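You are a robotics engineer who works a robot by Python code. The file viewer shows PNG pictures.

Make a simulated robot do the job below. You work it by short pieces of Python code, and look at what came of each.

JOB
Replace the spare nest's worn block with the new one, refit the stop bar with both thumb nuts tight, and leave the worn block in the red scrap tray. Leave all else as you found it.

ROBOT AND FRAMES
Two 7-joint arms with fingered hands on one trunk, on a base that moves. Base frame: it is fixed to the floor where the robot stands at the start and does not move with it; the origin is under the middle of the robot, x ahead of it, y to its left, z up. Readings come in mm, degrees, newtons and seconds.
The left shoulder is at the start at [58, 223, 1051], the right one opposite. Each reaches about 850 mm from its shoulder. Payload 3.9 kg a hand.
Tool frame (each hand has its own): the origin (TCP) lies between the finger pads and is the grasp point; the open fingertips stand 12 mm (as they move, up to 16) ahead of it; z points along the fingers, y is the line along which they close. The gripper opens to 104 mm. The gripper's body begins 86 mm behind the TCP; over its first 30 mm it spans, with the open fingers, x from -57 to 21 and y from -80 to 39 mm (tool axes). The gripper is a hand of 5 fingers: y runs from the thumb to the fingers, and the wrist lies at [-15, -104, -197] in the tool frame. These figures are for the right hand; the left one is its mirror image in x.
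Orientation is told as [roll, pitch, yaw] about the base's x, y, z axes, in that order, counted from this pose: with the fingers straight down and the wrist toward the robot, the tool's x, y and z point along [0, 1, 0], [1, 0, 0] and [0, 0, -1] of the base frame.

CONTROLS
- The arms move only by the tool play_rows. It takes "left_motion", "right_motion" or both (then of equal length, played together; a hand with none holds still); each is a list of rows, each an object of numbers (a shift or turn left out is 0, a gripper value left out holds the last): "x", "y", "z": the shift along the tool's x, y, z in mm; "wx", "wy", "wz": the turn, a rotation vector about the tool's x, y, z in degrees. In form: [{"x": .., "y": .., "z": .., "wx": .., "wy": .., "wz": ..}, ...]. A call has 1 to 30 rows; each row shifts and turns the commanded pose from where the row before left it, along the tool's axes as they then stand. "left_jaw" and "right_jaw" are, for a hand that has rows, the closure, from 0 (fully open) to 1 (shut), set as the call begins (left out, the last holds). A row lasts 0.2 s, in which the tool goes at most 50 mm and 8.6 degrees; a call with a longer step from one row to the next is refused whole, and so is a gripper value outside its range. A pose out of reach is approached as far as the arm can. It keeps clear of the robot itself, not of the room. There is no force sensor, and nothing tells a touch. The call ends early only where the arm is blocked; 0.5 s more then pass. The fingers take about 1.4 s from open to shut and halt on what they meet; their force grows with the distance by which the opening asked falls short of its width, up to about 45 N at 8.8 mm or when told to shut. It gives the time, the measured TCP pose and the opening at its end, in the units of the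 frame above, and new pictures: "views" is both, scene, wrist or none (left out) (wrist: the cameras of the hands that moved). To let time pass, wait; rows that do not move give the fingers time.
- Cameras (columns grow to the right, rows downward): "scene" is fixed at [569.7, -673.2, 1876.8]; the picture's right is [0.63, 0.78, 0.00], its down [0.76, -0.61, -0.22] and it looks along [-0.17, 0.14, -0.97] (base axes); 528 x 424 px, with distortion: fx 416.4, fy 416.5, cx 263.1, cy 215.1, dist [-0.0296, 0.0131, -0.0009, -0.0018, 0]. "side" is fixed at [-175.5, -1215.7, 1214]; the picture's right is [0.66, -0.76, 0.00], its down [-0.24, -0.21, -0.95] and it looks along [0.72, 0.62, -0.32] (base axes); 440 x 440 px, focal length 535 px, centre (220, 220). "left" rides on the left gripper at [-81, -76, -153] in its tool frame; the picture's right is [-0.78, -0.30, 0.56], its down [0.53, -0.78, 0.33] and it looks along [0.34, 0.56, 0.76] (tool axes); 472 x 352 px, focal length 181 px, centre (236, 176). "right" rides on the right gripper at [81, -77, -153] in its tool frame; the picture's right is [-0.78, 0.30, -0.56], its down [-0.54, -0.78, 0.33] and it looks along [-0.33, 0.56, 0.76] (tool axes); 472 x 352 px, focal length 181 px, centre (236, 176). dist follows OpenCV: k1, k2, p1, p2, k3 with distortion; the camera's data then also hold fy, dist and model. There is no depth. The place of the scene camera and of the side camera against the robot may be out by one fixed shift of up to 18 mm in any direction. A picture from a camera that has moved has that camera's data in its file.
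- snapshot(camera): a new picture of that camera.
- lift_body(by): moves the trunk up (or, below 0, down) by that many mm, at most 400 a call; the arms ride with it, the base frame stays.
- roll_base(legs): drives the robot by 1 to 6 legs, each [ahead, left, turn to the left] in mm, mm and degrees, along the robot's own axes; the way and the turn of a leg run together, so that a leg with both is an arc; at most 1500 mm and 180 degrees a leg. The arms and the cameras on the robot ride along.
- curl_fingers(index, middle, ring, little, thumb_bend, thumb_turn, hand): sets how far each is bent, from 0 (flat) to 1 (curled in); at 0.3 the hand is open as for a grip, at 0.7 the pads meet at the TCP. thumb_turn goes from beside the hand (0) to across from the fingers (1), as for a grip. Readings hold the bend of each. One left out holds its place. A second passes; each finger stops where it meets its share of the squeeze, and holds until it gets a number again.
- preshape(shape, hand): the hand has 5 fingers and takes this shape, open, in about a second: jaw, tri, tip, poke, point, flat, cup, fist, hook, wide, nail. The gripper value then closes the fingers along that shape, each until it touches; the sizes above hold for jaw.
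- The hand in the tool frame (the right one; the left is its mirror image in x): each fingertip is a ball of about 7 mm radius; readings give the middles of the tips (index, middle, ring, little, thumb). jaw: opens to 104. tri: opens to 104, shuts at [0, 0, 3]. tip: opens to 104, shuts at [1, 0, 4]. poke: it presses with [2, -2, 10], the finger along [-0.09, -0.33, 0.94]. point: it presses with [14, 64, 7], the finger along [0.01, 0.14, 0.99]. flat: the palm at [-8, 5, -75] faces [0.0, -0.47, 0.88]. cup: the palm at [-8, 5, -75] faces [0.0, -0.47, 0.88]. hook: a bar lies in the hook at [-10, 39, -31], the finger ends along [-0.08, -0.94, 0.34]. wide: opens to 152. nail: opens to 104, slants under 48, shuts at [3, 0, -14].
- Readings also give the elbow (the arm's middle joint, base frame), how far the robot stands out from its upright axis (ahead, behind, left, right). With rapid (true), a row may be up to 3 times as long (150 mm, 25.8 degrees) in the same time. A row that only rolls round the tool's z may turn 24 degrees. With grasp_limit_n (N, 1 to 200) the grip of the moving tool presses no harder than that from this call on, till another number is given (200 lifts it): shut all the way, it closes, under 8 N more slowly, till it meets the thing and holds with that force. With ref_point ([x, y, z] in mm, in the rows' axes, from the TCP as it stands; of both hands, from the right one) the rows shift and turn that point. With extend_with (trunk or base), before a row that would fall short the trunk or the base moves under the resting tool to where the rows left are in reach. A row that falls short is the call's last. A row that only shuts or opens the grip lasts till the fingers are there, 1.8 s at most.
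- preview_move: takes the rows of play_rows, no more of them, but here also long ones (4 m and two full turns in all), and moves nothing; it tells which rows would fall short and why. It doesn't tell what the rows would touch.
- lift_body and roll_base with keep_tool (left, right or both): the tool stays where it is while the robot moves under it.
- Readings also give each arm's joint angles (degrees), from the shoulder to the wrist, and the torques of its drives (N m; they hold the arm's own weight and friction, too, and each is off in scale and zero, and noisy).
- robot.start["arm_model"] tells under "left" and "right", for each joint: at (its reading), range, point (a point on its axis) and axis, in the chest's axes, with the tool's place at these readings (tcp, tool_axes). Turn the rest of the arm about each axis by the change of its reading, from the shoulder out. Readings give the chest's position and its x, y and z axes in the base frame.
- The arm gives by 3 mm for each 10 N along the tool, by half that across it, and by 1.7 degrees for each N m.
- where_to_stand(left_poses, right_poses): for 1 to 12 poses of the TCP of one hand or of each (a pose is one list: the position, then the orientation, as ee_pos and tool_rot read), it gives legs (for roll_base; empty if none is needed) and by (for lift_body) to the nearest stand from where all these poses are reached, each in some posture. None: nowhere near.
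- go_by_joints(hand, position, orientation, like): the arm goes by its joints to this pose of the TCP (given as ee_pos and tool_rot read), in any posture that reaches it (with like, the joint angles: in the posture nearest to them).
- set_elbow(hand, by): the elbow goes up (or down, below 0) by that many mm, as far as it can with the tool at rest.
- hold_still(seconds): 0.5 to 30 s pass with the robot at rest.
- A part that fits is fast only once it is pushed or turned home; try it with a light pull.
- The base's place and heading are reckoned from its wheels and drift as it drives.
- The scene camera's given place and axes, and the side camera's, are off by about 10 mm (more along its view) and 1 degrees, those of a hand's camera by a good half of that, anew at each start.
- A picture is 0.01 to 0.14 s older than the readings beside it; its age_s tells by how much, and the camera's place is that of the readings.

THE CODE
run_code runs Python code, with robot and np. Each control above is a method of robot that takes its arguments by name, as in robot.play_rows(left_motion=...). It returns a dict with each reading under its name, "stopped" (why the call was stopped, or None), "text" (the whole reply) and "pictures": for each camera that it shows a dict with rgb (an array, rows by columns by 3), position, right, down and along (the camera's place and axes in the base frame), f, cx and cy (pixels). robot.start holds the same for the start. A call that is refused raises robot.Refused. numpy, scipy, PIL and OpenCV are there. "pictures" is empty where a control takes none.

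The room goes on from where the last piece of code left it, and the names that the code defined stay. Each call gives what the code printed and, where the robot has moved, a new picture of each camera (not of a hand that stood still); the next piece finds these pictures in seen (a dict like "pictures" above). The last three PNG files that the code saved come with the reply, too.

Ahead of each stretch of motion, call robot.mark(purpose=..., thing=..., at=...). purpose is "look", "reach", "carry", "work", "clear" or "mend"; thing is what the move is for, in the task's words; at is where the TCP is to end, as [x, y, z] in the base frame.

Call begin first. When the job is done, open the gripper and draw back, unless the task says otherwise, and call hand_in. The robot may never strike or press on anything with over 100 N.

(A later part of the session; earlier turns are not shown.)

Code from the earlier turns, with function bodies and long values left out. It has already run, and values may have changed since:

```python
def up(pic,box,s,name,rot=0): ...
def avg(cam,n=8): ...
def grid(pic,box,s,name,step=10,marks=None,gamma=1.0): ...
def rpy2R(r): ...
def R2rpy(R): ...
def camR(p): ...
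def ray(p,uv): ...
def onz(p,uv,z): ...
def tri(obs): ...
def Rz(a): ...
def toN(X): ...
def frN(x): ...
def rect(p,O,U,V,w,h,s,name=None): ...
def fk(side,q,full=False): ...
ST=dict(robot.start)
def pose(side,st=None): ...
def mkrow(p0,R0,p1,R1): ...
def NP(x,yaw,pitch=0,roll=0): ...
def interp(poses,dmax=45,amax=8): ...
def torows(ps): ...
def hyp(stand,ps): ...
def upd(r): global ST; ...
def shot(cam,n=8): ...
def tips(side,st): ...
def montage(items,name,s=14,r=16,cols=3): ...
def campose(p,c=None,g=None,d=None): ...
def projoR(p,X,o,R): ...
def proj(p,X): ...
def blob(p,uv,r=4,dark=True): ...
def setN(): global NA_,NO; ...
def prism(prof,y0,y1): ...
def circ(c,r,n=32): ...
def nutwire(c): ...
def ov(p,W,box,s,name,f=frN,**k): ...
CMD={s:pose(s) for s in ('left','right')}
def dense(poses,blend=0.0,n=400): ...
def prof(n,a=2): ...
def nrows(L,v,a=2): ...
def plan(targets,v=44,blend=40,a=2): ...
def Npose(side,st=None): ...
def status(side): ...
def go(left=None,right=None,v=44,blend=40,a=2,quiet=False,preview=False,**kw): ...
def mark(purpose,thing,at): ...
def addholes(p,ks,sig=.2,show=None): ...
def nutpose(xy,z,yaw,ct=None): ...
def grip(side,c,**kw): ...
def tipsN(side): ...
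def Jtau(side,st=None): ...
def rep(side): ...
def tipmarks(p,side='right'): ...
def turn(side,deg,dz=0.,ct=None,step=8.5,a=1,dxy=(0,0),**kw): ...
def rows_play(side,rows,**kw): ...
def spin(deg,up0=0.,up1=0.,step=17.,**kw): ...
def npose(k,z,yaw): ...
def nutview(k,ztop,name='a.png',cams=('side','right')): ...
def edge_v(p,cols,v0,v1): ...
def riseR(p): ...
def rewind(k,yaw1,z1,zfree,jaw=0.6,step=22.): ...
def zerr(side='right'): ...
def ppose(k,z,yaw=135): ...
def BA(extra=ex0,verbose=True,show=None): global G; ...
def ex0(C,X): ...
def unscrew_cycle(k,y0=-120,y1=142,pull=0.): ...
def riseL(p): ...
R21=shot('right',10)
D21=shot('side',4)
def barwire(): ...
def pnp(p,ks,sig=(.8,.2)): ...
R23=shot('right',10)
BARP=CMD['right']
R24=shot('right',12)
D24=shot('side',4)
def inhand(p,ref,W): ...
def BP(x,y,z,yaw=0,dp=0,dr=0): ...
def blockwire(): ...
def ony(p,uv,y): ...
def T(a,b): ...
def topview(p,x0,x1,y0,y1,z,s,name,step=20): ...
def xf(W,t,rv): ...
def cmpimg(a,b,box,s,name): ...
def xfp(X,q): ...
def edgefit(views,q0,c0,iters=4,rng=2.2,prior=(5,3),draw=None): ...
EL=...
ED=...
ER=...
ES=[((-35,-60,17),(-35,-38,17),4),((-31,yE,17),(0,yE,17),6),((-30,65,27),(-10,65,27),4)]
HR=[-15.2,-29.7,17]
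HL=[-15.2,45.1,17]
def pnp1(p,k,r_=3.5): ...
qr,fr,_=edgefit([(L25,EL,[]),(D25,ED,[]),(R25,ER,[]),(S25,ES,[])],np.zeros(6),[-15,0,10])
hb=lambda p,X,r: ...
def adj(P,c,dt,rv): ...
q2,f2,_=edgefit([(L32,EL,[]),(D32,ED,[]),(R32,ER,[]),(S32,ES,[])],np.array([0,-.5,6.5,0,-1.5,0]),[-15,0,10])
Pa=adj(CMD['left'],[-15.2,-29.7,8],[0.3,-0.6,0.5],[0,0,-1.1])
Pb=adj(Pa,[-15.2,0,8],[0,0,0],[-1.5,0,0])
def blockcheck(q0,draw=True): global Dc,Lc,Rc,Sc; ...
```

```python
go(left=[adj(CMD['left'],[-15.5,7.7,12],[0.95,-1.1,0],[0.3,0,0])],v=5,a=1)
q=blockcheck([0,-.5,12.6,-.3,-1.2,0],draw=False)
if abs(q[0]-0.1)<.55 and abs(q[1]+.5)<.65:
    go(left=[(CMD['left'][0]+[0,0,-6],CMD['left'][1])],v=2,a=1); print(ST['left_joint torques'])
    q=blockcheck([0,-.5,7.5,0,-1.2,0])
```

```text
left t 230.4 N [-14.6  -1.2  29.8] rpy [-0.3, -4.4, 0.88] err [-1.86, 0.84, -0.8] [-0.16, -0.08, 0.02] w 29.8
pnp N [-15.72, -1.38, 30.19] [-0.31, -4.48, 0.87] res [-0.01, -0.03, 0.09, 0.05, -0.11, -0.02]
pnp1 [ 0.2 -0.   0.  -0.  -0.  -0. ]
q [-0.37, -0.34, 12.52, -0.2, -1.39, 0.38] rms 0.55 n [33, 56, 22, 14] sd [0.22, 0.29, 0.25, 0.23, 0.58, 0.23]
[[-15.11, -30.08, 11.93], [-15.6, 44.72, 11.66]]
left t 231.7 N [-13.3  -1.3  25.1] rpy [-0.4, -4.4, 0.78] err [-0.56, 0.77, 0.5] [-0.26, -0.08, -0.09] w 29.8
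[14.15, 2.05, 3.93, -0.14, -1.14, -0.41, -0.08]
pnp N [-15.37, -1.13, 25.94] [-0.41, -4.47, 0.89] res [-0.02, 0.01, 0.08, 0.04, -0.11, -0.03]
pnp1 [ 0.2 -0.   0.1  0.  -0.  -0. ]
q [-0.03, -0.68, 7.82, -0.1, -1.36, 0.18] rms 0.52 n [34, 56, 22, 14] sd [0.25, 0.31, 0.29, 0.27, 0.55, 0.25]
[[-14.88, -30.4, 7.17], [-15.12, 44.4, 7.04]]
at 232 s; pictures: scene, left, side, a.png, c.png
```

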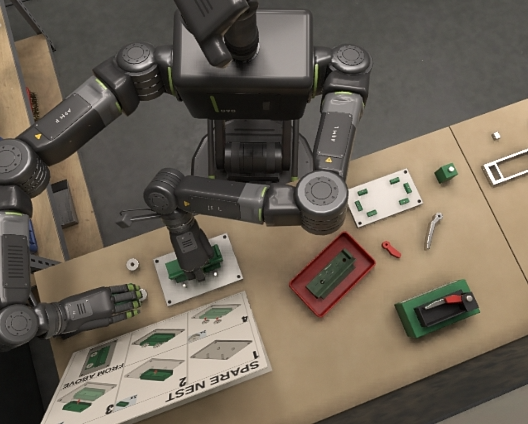

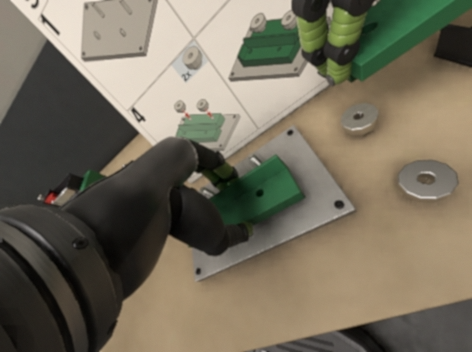

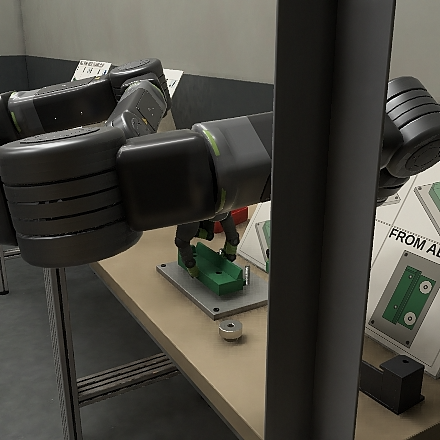

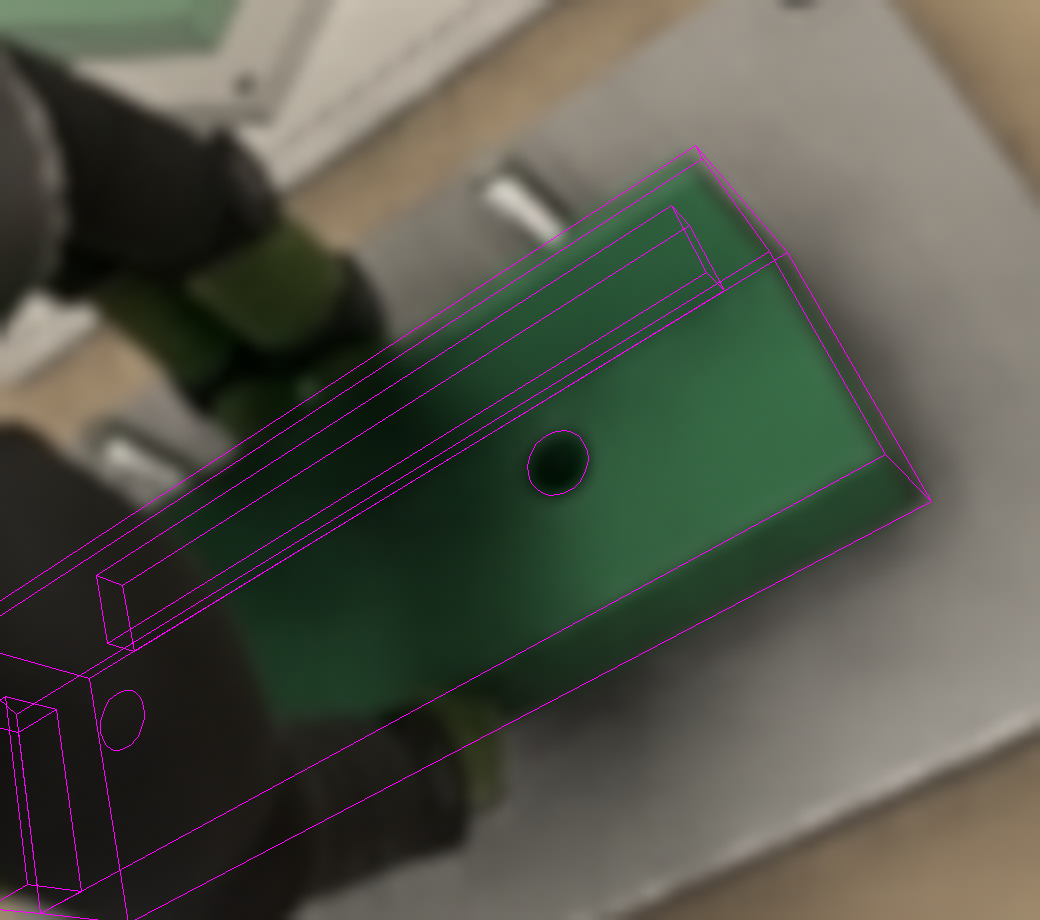

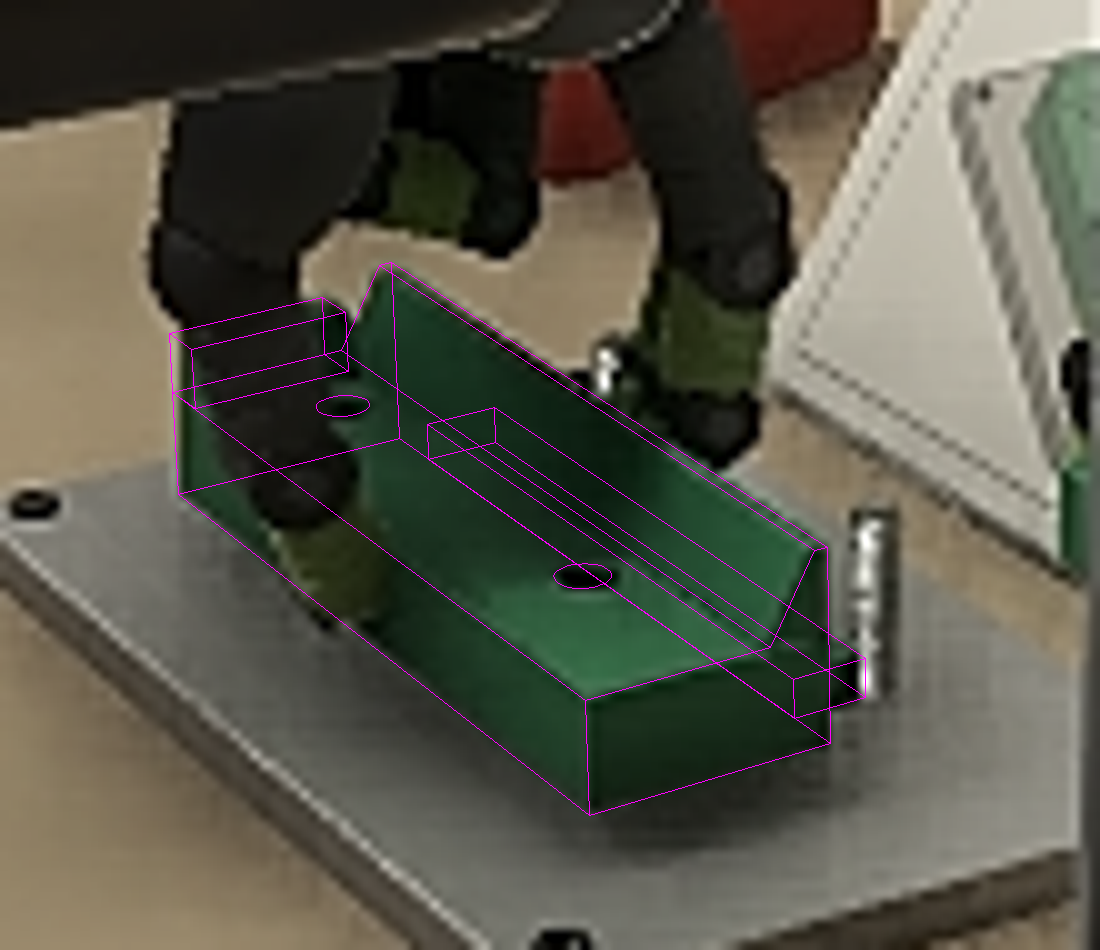

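```python
go(left=[(CMD['left'][0]+[0,0,-11],CMD['left'][1])],v=3,a=1); print(ST['left_joint torques'])
q=blockcheck([0,-.7,1,0,-1.5,0.2]); print('ref',qr.round(2).tolist())
```

```text
left t 232.9 N [-14.3  -0.9  18.1] rpy [-0.5, -4.7, 0.68] err [-1.55, 1.16, 4.5] [-0.35, -0.38, -0.2] w 29.8
[9.76, 2.14, 2.19, 1.55, 0.14, -0.15, -0.16]
pnp N [-15.28, -1.79, 18.0] [-0.49, -4.72, 0.74] res [-0.0, -0.02, 0.08, 0.0, -0.07, 0.02]
pnp1 [ 0.2 -0.   0.1  0.  -0.  -0. ]
q [0.39, -1.15, 0.51, -0.21, -2.11, 0.09] rms 0.48 n [32, 55, 25, 14] sd [0.23, 0.34, 0.29, 0.26, 0.53, 0.23]
[[-14.37, -30.89, -0.08], [-14.48, 43.91, -0.35]]
ref [0.02, -1.0, 0.7, -0.22, -1.92, 0.37]
at 233 s; pictures: scene, left, side, a.png, c.png
```

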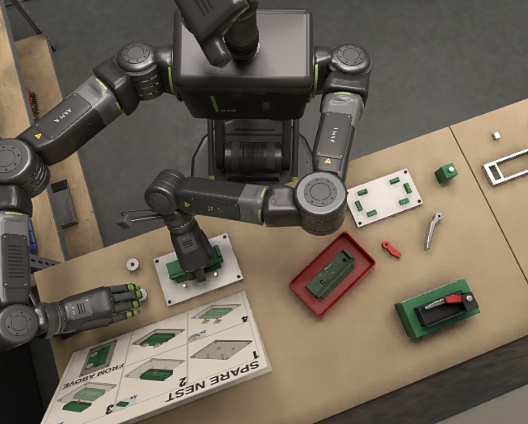

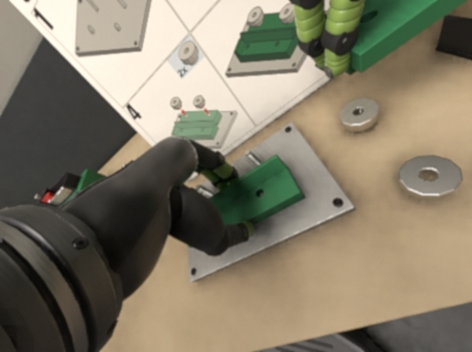

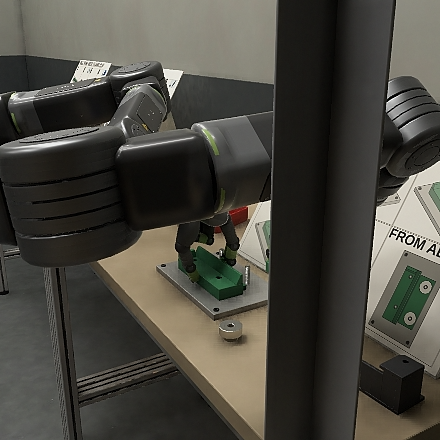

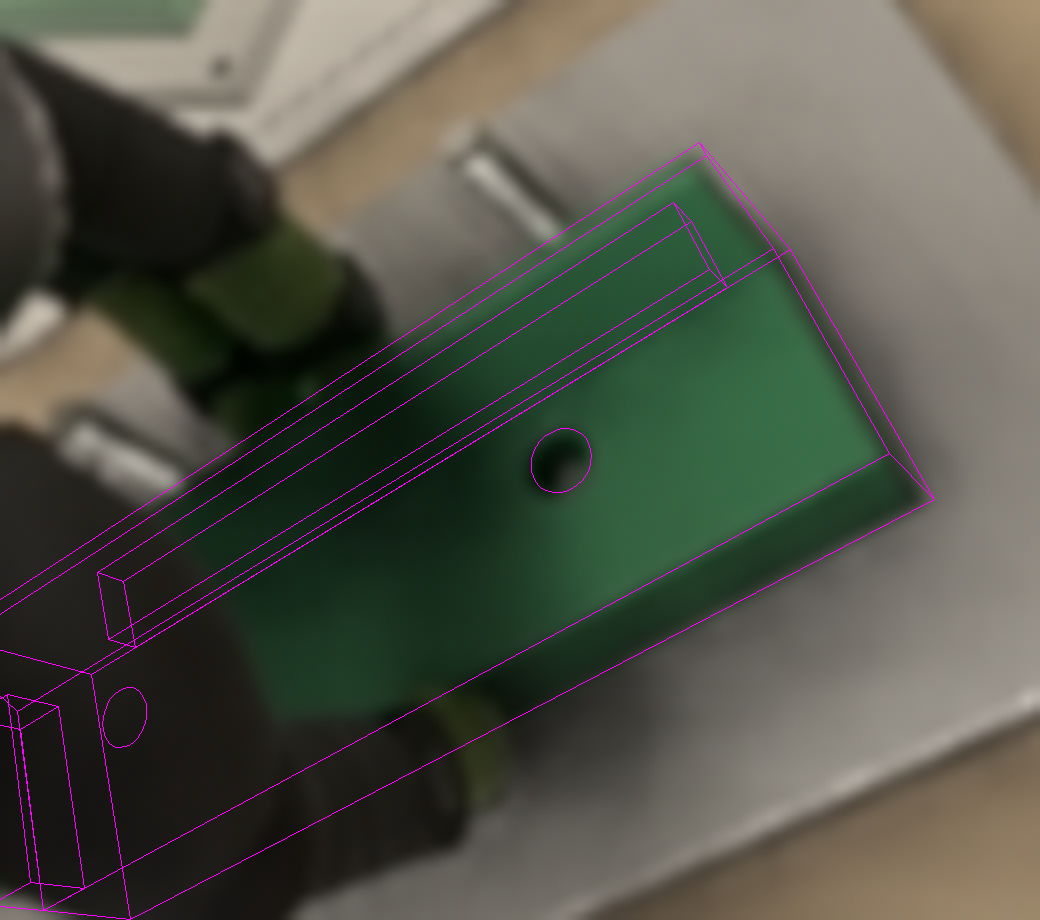

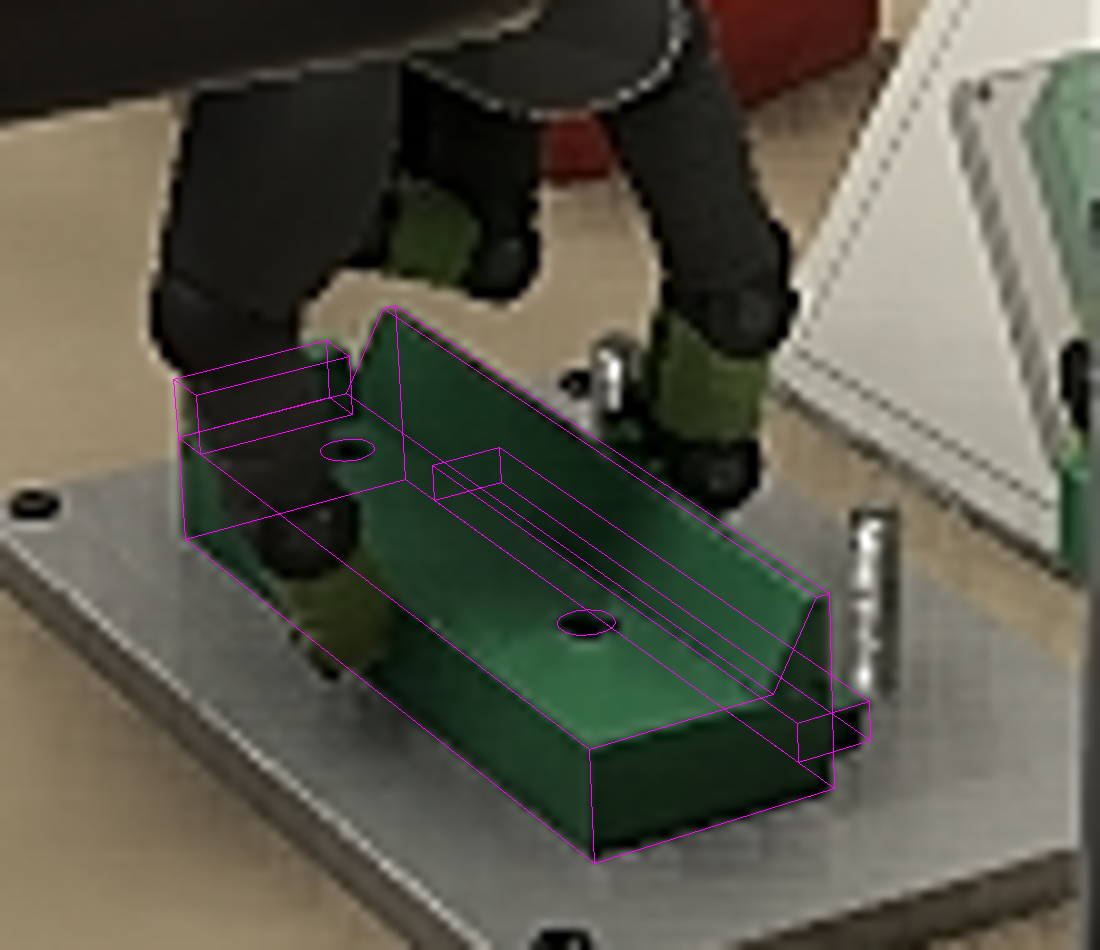

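```python
mark('clear','new block',NP([0,385,180],-25)[0])
go(left=[(CMD['left'][0]+[0,0,4.0],CMD['left'][1])],v=2.5,a=1,left_jaw=0.5,quiet=True)
rows_play('left',[{}])
p,R=CMD['left']
go(left=[(p+[0,0,75],R),NP([-5,160,150],-10,pitch=-3)],v=40,blend=30,quiet=True)
mark('carry','stop bar',BARP[0])
go(left=[NP([0,385,180],-25)],right=[NP([28.8,-4,72],90.1),NP([28.8,-4,46],90.1)],v=40,blend=22); print(ST['right_fingertips'])
R33=shot('right',16);D33=shot('side',4);S33=shot('scene',4); pnp(R33,['NA','NC','ND'])
Wb=inhand(R33,R23,barwire()+[circ([30.3,y,20.5],4.5) for y in (-38,38)])
ov(R33,Wb,(180,135,300,290),8,'a.png'); ov(D33,Wb,(170,200,280,310),10,'b.png')
qb,fb,_=edgefit([(D33,[e for e in ED if e[0][2]<25],[]),(S33,ES[:1],[])],np.array([0.3,-1,.5,-.2,-2,.1]),[-15,0,10],prior=(1,1))
```

```text
left t 234.6 N [-14.8  -0.6  18. ] rpy [-0.4, -4.5, 0.78] err [-2.09, 1.5, 0.4] [-0.26, -0.18, -0.09] w 52.6
left t 239.7 N [ -1.1 386.1 178.8] rpy [0.0, 0.0, -25.02] err [-1.14, 1.07, -1.17] [0.0, 0.0, -0.02] w 52.2
right t 239.7 N [28.8 -3.3 45.6] rpy [0.2, -0.1, 89.78] err [0.01, 0.68, -0.37] [0.1, 0.2, -0.32] w 111.7
[[6.8, 66.1, -0.5], [-10.5, 65.1, 1.4], [-27.5, 60.0, -0.3], [-44.2, 57.3, -19.3], [0.9, -61.2, 0.1]]
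pnp N [29.4, -3.12, 46.08] [0.17, -0.09, 89.83] res [0.01, -0.0, -0.01, 0.0, 0.03, -0.0]
q [0.53, -0.62, 0.58, 0.24, -1.33, 0.16] rms 0.18 n [43, 4] sd [0.38, 0.67, 0.46, 0.36, 0.74, 0.25]
at 240 s; pictures: scene, right, left, side, a.png, b.png
```

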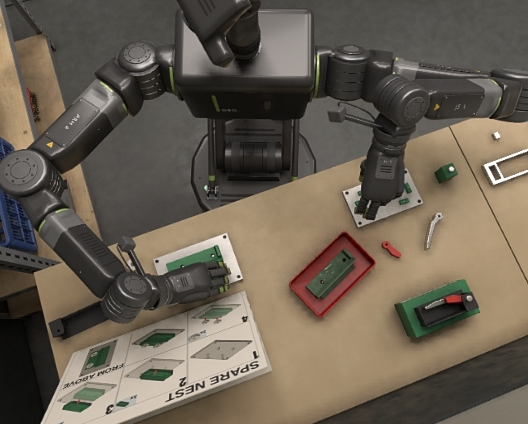

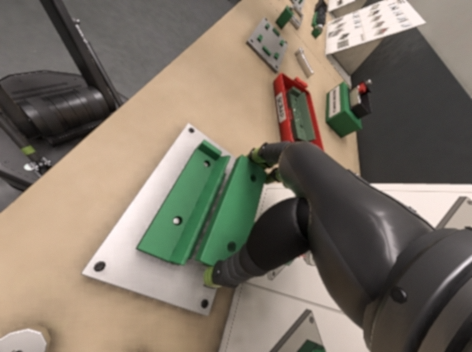

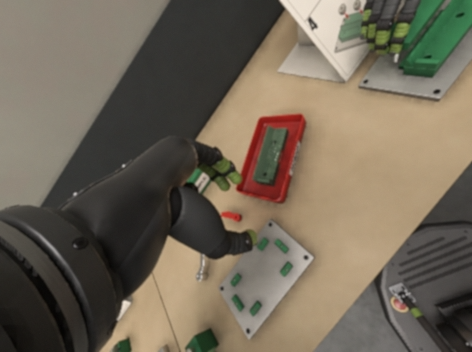

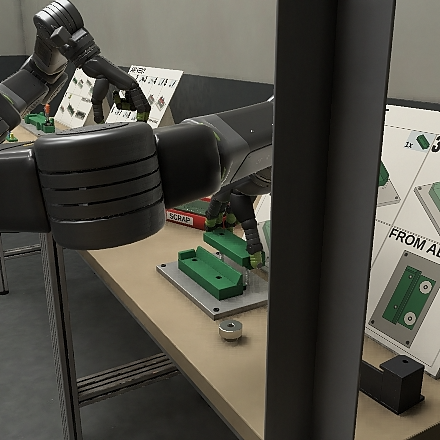

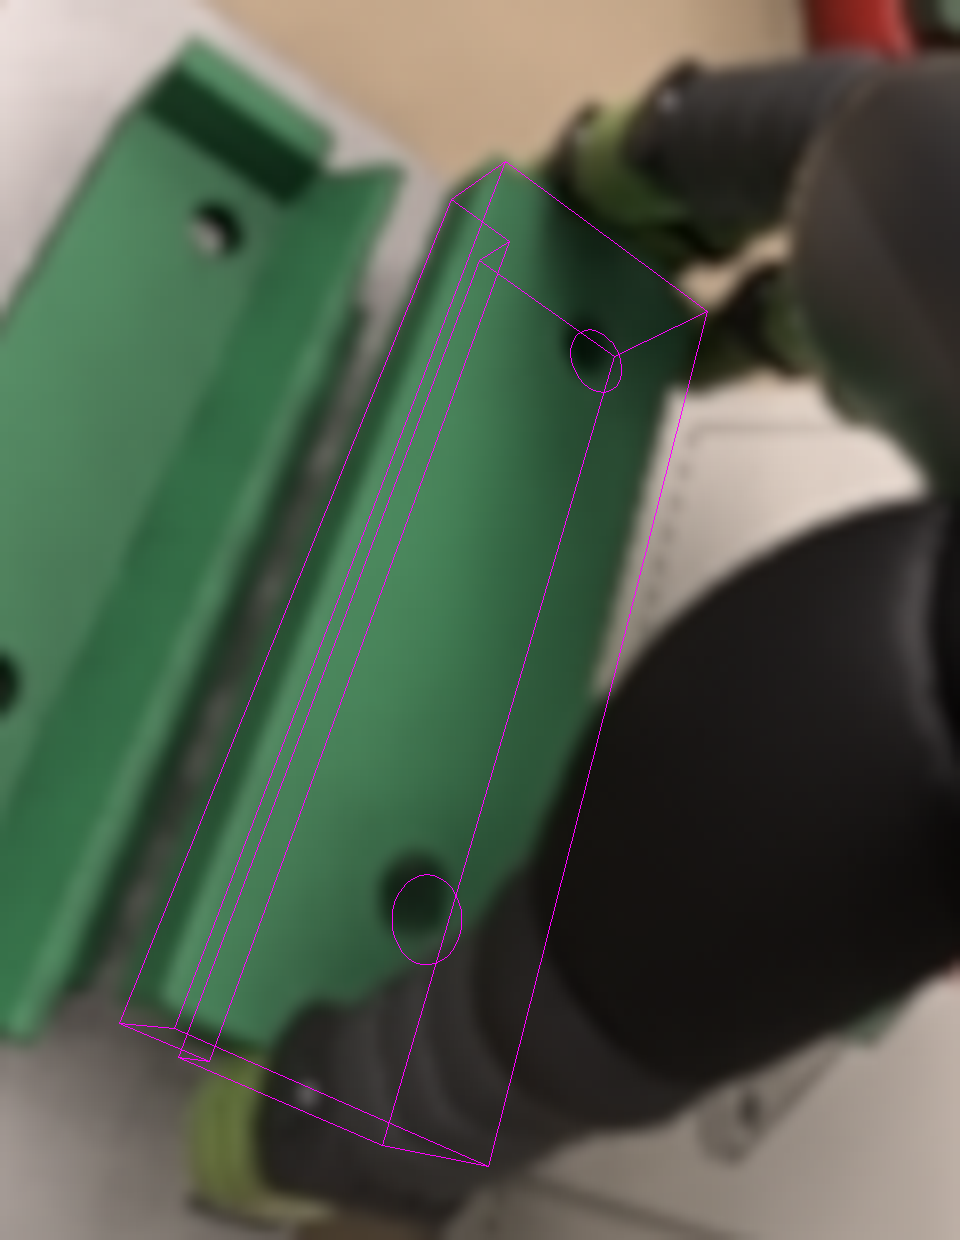

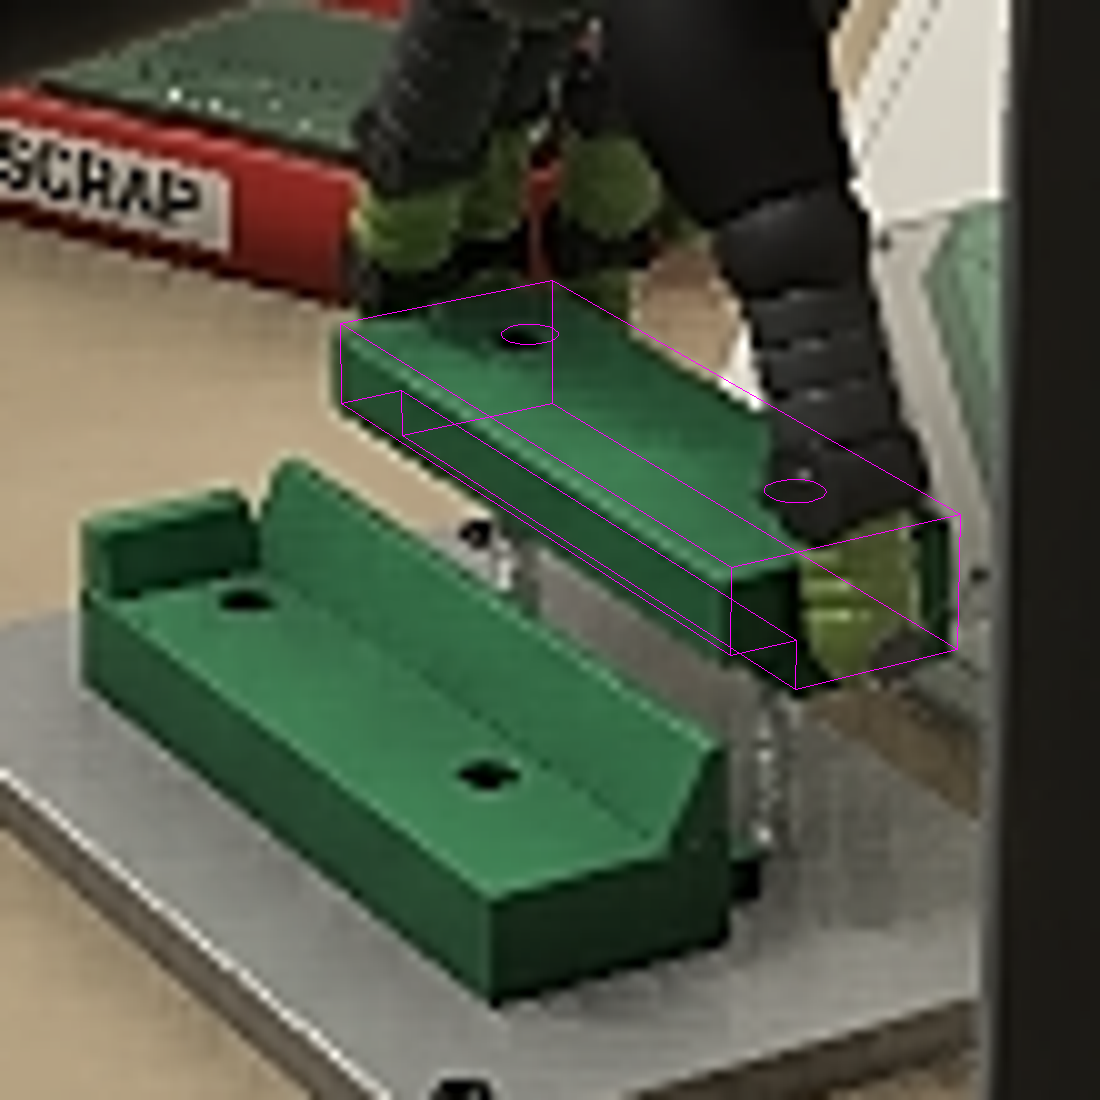

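```python
def barwire(): return prism([(6,6.5),(6,20.5),(45.5,20.5),(45.5,-.7),(18,-.7),(18,6.5)],-57.5,57.5)+[circ([30.3,y,20.5],4.7) for y in (-37.9,38)]
BD=[((6,-52,6.5),(6,52,6.5),14),((6,-52,20.5),(6,52,20.5),10),((6,57.5,9),(6,57.5,18),3),((6,-57.5,9),(6,-57.5,18),3),((45.5,-57.5,3),(45.5,-57.5,15),4),((45.5,15,20.5),(45.5,35,20.5),4),((8,-57.5,20.5),(15,-57.5,20.5),3)]
BR=[((6,-50,20.5),(6,50,20.5),12),((6,-50,6.5),(6,50,6.5),12),((45.5,0,20.5),(45.5,28,20.5),6),((8,-57.5,20.5),(16,-57.5,20.5),3)]
BH=[[30.3,-37.9,20.5],[30.3,38,20.5]]
def gblob(p,uv,r):
    "dark blob on a sloping background"
    g=p['rgb'].astype(float)[...,1]; u,v=uv
    for it in range(4):
        u0,v0=int(round(u)),int(round(v)); n=int(r)+3; yy,xx=np.mgrid[v0-n:v0+n+1,u0-n:u0+n+1]; w=np.log(g[yy,xx]+12); d=np.hypot(xx-u,yy-v)
        m=(d>r-.5)&(d<r+1.2); A=np.stack([xx-u,yy-v,np.ones_like(xx)],-1).astype(float); wt=np.ones(m.sum())
        for k in range(6):
            c=np.linalg.lstsq(A[m]*wt[:,None],w[m]*wt,rcond=None)[0]; e=w[m]-A[m]@c; wt=1/np.sqrt(1+(e/.06)**2)
        k=(A@c-w); k=np.clip(k/k[d<r].max()-.3,0,.3)*(d<r); u,v=(k*xx).sum()/k.sum(),(k*yy).sum()/k.sum()
    return (float(u),float(v))
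def barcheck(q0,Rp=None,Dp=None,draw=True):
    global Rc,Dc
    Rc=Rp or shot('right',14); Dc=Dp or shot('side',4)
    if Rp is None: pnp(Rc,['NA','NC','ND'])
    hs=[gblob(Rc,(231.5,246.5),6.3),gblob(Rc,(253,177.5),5)]
    q,f,_=edgefit([(Rc,BR,[(BH[0],hs[0],.15),(BH[1],hs[1],.15)]),(Dc,BD,[])],np.array(q0,float),[28,0,10],iters=5)
    print(np.round(hs,2).tolist(),'top',[f(np.array(h)).round(2).tolist() for h in BH],'bottom',[f(np.array([h[0],h[1],-.7])).round(2).tolist() for h in BH])
    if draw:
        Wb=[f(w) for w in barwire()]; ov(Rc,Wb,(180,135,300,290),8,'a.png'); ov(Dc,Wb,(170,200,280,310),10,'b.png')
    return q
print('at lift-off'); q24=barcheck([0,1.5,39,0,0,0],R24,D24,False)
print('now'); q=barcheck([.5,-1.5,34,0,0,0],R33,D33)
```

```text
at lift-off
q [-0.63, 2.88, 38.98, 1.58, 0.16, 0.58] rms 0.76 n [21, 38] sd [0.24, 0.21, 0.3, 0.36, 0.71, 0.23]
[[232.03, 245.38], [253.6, 176.87]] top [[30.08, -35.27, 58.43], [29.31, 40.59, 60.52]] bottom [[30.02, -34.69, 37.23], [29.25, 41.18, 39.33]]
now
q [-0.5, -0.83, 34.01, 1.58, 0.52, 0.22] rms 0.9 n [31, 41] sd [0.22, 0.22, 0.31, 0.33, 0.62, 0.23]
[[231.19, 246.19], [252.75, 177.66]] top [[30.04, -39.0, 53.44], [29.76, 36.87, 55.53]] bottom [[29.84, -38.41, 32.25], [29.56, 37.46, 34.34]]
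at 240 s; pictures: a.png, b.png
```

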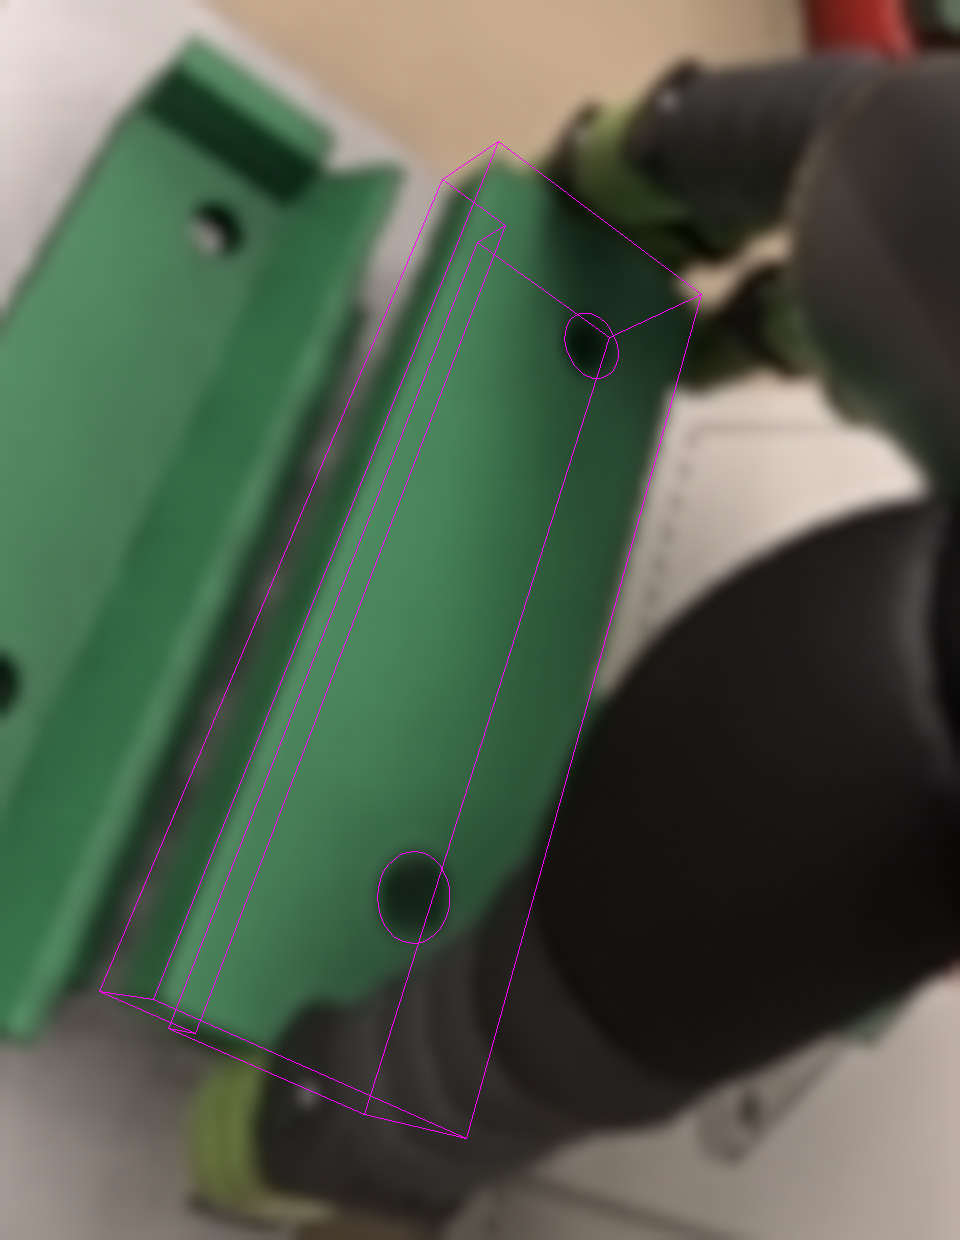

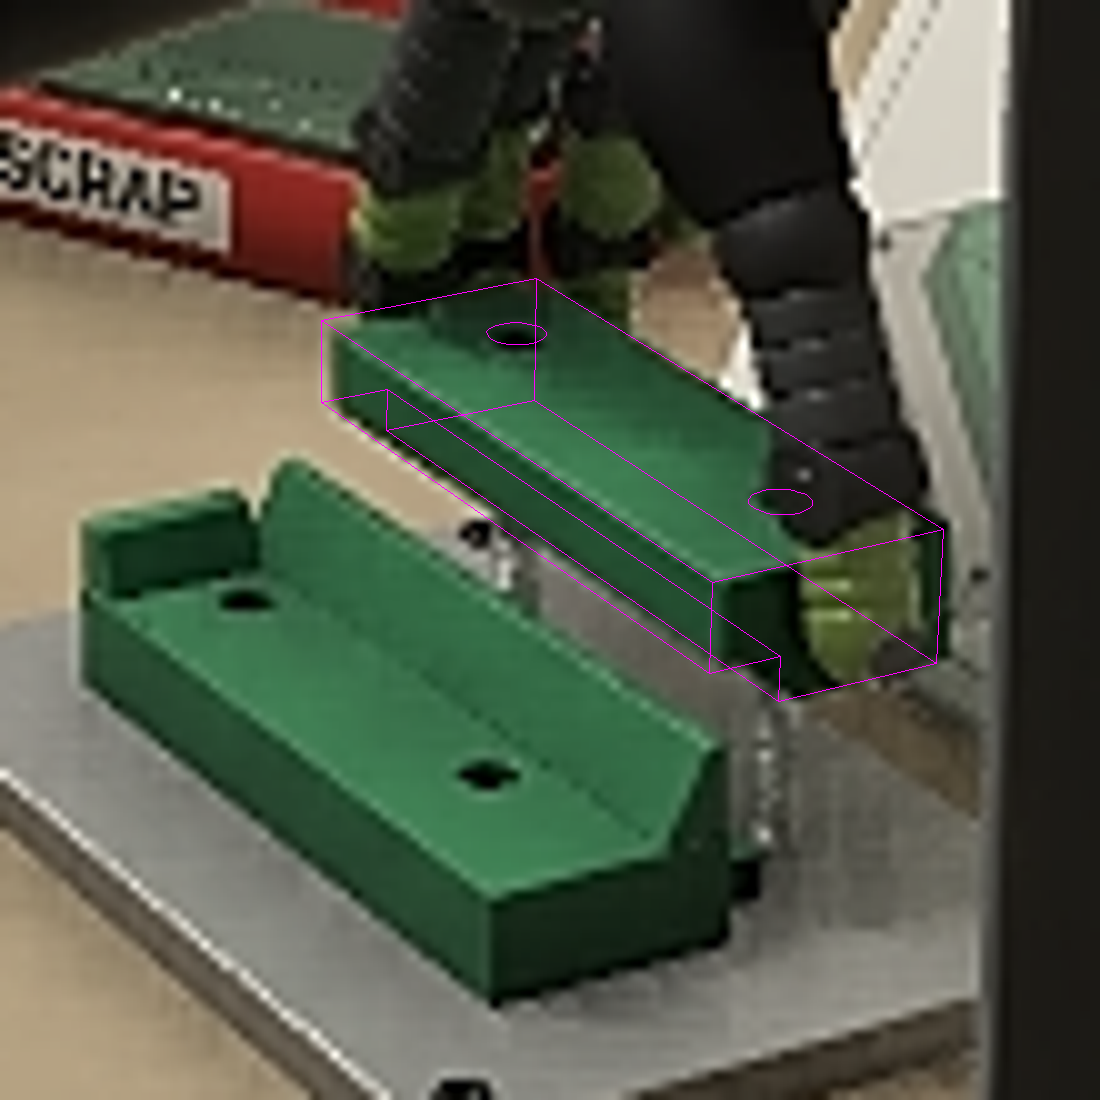

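```python
def setbar(xf_,xb,zt=20.7,yl=57.3):
    global BD,BR,BH,barwire
    BD=[((xf_,-52,6.5),(xf_,52,6.5),14),((xf_,-52,zt),(xf_,52,zt),10),((xf_,yl,9),(xf_,yl,18),3),((xf_,-yl,9),(xf_,-yl,18),3),((xb,-yl,3),(xb,-yl,15),4),((xb,15,zt),(xb,35,zt),4),((9,-yl,zt),(16,-yl,zt),3),((9,yl,zt),(20,yl,zt),3)]
    BR=[((xf_,-50,zt),(xf_,50,zt),12),((xb,0,zt),(xb,28,zt),6),((9,-yl,zt),(17,-yl,zt),3)]
    BH=[[30.3,-37.9,zt],[30.3,38,zt]]
    barwire=lambda: prism([(xf_,6.5),(xf_,zt),(xb,zt),(xb,-.7),(18,-.7),(18,6.5)],-yl,yl)+[circ(h,4.7) for h in BH]
for xf_,xb in ((7,46),(7.5,46),(8,46)):
    setbar(xf_,xb); print(xf_,xb); q=barcheck([0,-1.2,34,0.5,0,0],R33,D33,False)
setbar(7.5,46); q=barcheck([0,-1.2,34,0.5,0,0],R33,D33)
print('seated ref')
_=edgefit([(R21,BR[1:],[]),(D21,[e for e in BD if e[0][0]>20 or e[0][1]==-57.3 and e[0][2]>20],[])],np.zeros(6),[28,0,10],prior=(1,.5))
```

```text
7 46
q [-0.57, -1.1, 33.79, 0.9, -1.77, 0.4] rms 0.65 n [18, 42] sd [0.2, 0.21, 0.29, 0.29, 0.61, 0.2]
[[231.19, 246.19], [252.75, 177.66]] top [[29.67, -39.15, 53.96], [29.13, 36.74, 55.15]] bottom [[30.33, -38.81, 32.58], [29.79, 37.08, 33.76]]
7.5 46
q [-0.65, -1.1, 33.93, 0.78, -2.6, 0.27] rms 0.59 n [18, 42] sd [0.22, 0.22, 0.31, 0.33, 0.66, 0.23]
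[[231.19, 246.19], [252.75, 177.66]] top [[29.35, -39.14, 54.21], [28.97, 36.76, 55.24]] bottom [[30.32, -38.84, 32.83], [29.94, 37.05, 33.86]]
8 46
q [-0.79, -1.16, 34.13, 0.69, -3.68, 0.17] rms 0.62 n [18, 42] sd [0.25, 0.21, 0.35, 0.37, 0.76, 0.27]
[[231.19, 246.19], [252.75, 177.66]] top [[28.94, -39.18, 54.5], [28.69, 36.72, 55.41]] bottom [[30.32, -38.92, 33.15], [30.07, 36.98, 34.05]]
q [-0.65, -1.1, 33.93, 0.78, -2.6, 0.27] rms 0.59 n [18, 42] sd [0.22, 0.22, 0.31, 0.33, 0.66, 0.23]
[[231.19, 246.19], [252.75, 177.66]] top [[29.35, -39.14, 54.21], [28.97, 36.76, 55.24]] bottom [[30.32, -38.84, 32.83], [29.94, 37.05, 33.86]]
seated ref
q [0.34, -0.16, -0.17, -0.13, 0.03, 0.08] rms 0.24 n [9, 11] sd [0.35, 0.29, 0.43, 0.38, 0.49, 0.42]
at 240 s; pictures: a.png, b.png
```

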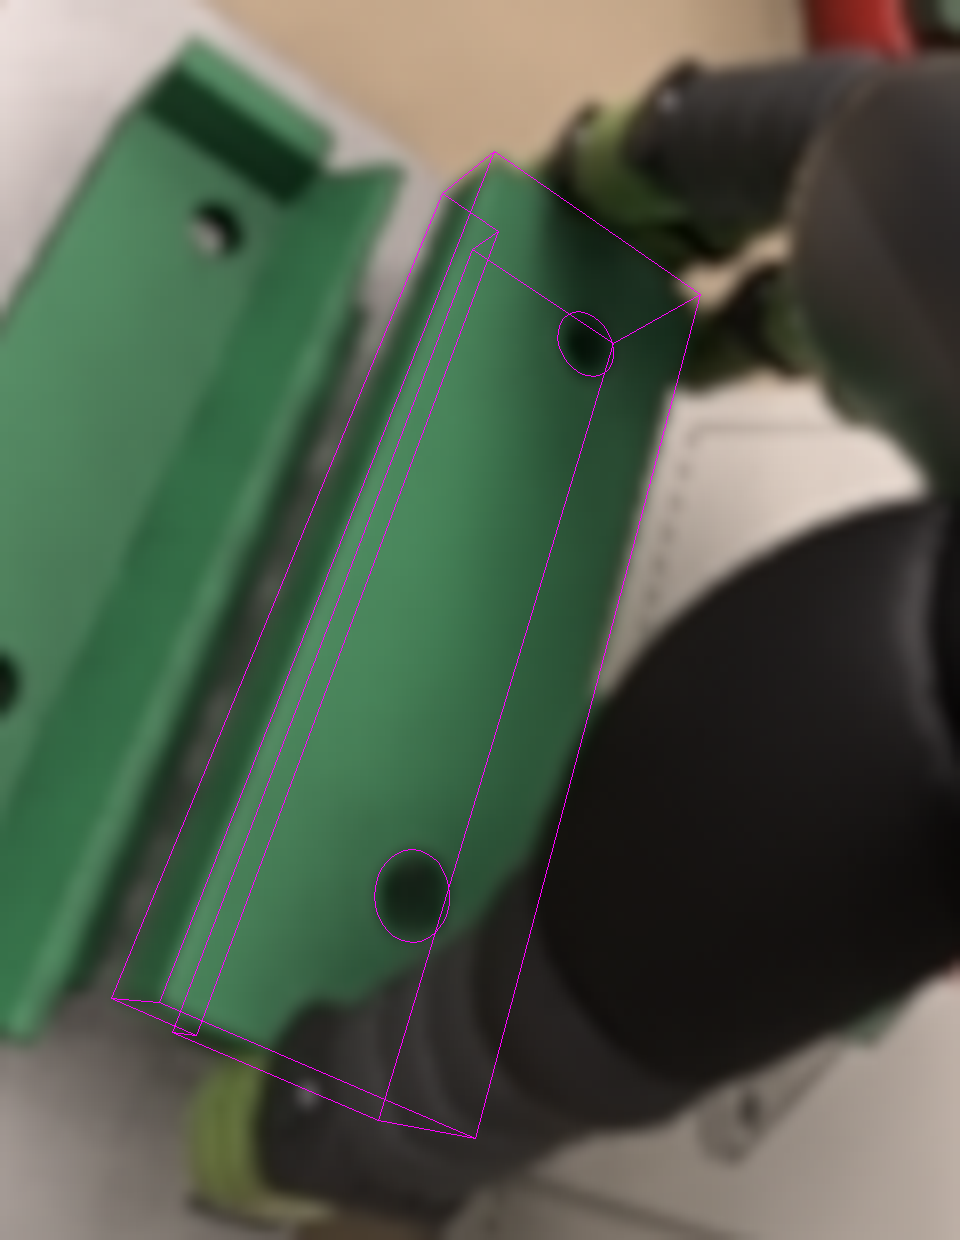

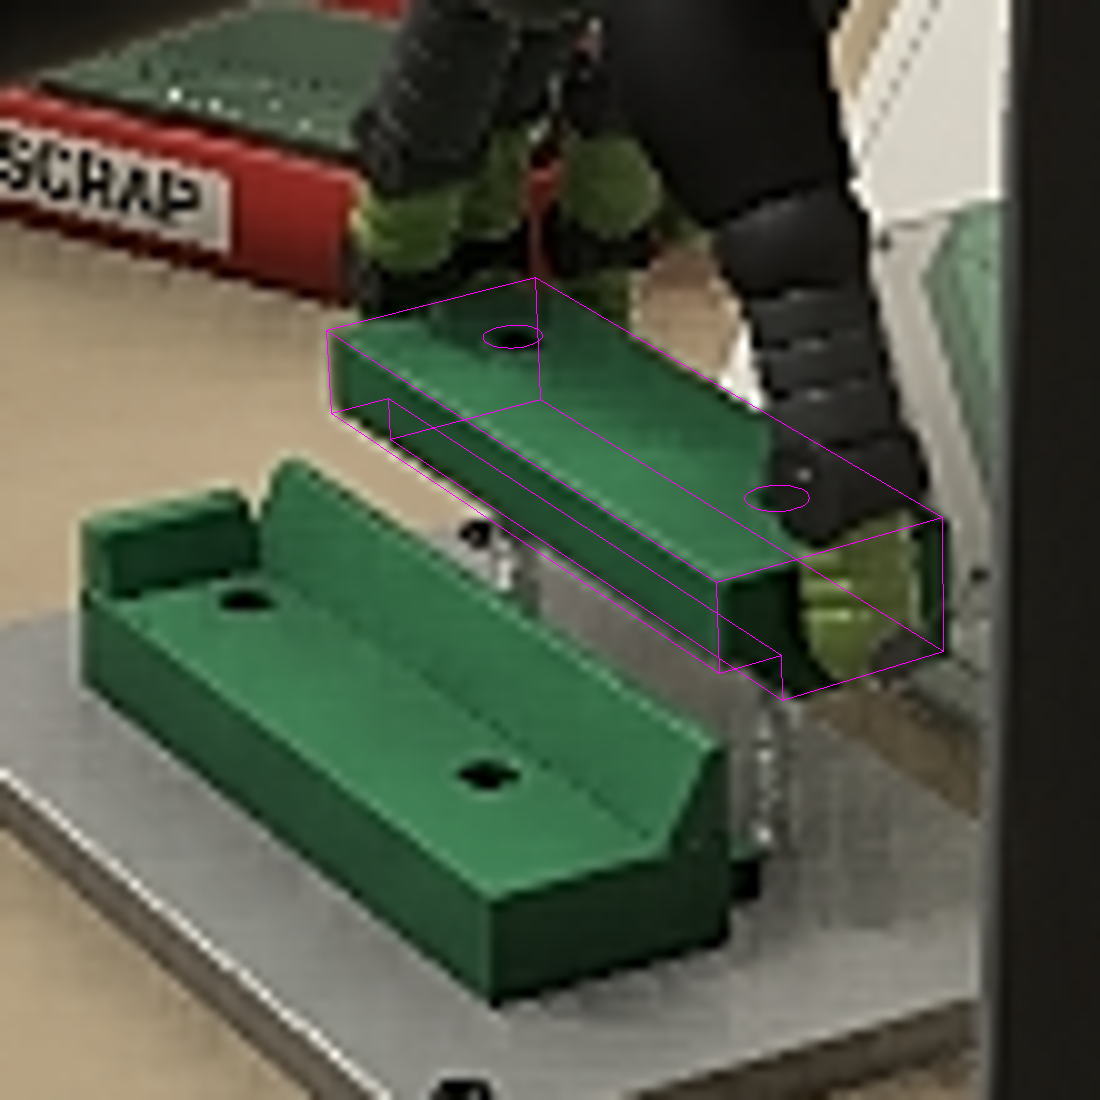

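```python
setbar(7,46)
go(right=[adj(CMD['right'],[30,-1,33],[0.4,0.9,-4],[-.7,1.0,-.3])],v=4,a=1); print(ST['right_joint torques'])
q=barcheck([0,0,30,0.2,-.8,0],draw=False)
if abs(q[0]-0.1)<.7 and abs(q[1])<.6:
    go(right=[(CMD['right'][0]+[0,0,-9],CMD['right'][1])],v=2.5,a=1); print(ST['right_joint torques'])
    q=barcheck([0,0,22,0.2,-.8,0])
```

```text
right t 240.6 N [28.9 -1.1 42.2] rpy [1.1, 0.5, 89.68] err [-0.56, 1.87, 0.17] [0.2, 0.1, -0.12] w 111.7
[14.71, 0.07, 7.47, -0.64, 0.7, 0.37, -0.02]
pnp N [28.63, -0.16, 42.77] [1.16, 0.43, 89.72] res [0.03, -0.02, -0.03, 0.02, 0.02, -0.05]
q [0.18, 0.8, 31.03, -0.06, -3.28, 0.05] rms 0.59 n [17, 40] sd [0.24, 0.22, 0.36, 0.35, 0.8, 0.22]
[[231.18, 246.18], [252.68, 177.53]] top [[29.9, -37.08, 51.89], [29.83, 38.82, 51.81]] bottom [[31.12, -37.11, 30.52], [31.05, 38.79, 30.44]]
at 241 s; pictures: scene, right, side
```

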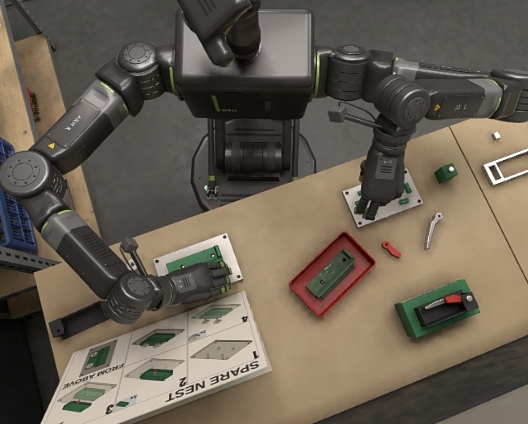

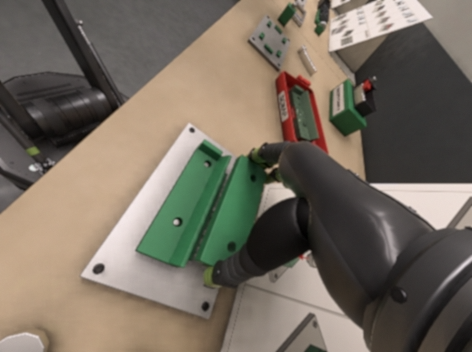

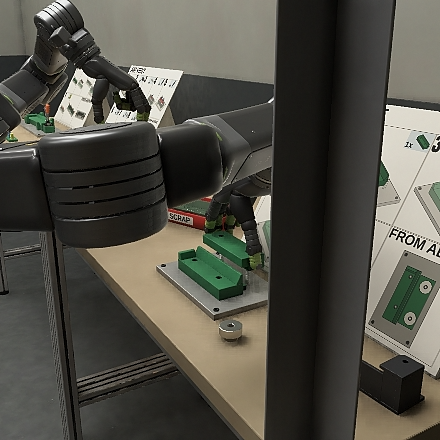

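```python
go(right=[adj(CMD['right'],[30,0,30],[0,-0.7,-2],[0,0,0])],v=4,a=1); print(ST['right_joint torques'])
q=barcheck([0,0,29,0,-1,0],draw=False)
if abs(q[0]-0.1)<.7 and abs(q[1])<.6:
    go(right=[(CMD['right'][0]+[0,0,-7],CMD['right'][1])],v=2.5,a=1); print(ST['right_joint torques'])
    q=barcheck([0,0,23,0.,-1,0])
```

```text
right t 241.2 N [29.6 -1.2 39. ] rpy [1.1, 0.5, 89.68] err [0.14, 2.39, -1.03] [0.2, 0.1, -0.12] w 111.7
[15.14, 0.03, 7.63, -1.38, 0.71, 0.29, -0.08]
pnp N [27.98, 0.22, 39.43] [1.12, 0.54, 89.84] res [-0.04, -0.01, -0.04, -0.02, 0.06, -0.02]
q [0.35, -0.26, 29.56, -0.04, -4.2, -0.05] rms 0.72 n [17, 41] sd [0.29, 0.23, 0.41, 0.36, 1.08, 0.22]
[[231.17, 246.18], [252.61, 177.51]] top [[29.83, -38.16, 50.42], [29.89, 37.74, 50.37]] bottom [[31.39, -38.17, 29.08], [31.46, 37.73, 29.03]]
right t 242.2 N [29.4 -2.2 32.8] rpy [1.1, 0.4, 89.68] err [-0.06, 1.47, -0.23] [0.3, 0.1, -0.12] w 111.7
[14.86, 0.14, 7.67, -0.73, 0.71, 0.3, -0.07]
pnp N [29.4, -2.1, 32.93] [1.06, 0.44, 89.71] res [-0.05, -0.02, 0.03, -0.03, 0.0, 0.05]
q [-0.6, -0.13, 22.27, 0.19, -0.97, 0.4] rms 0.58 n [19, 43] sd [0.2, 0.21, 0.32, 0.32, 0.59, 0.2]
[[231.16, 246.28], [252.65, 177.5]] top [[29.78, -38.05, 42.89], [29.25, 37.85, 43.14]] bottom [[30.14, -37.98, 21.49], [29.61, 37.92, 21.74]]
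at 242 s; pictures: scene, right, side, a.png, b.png
```

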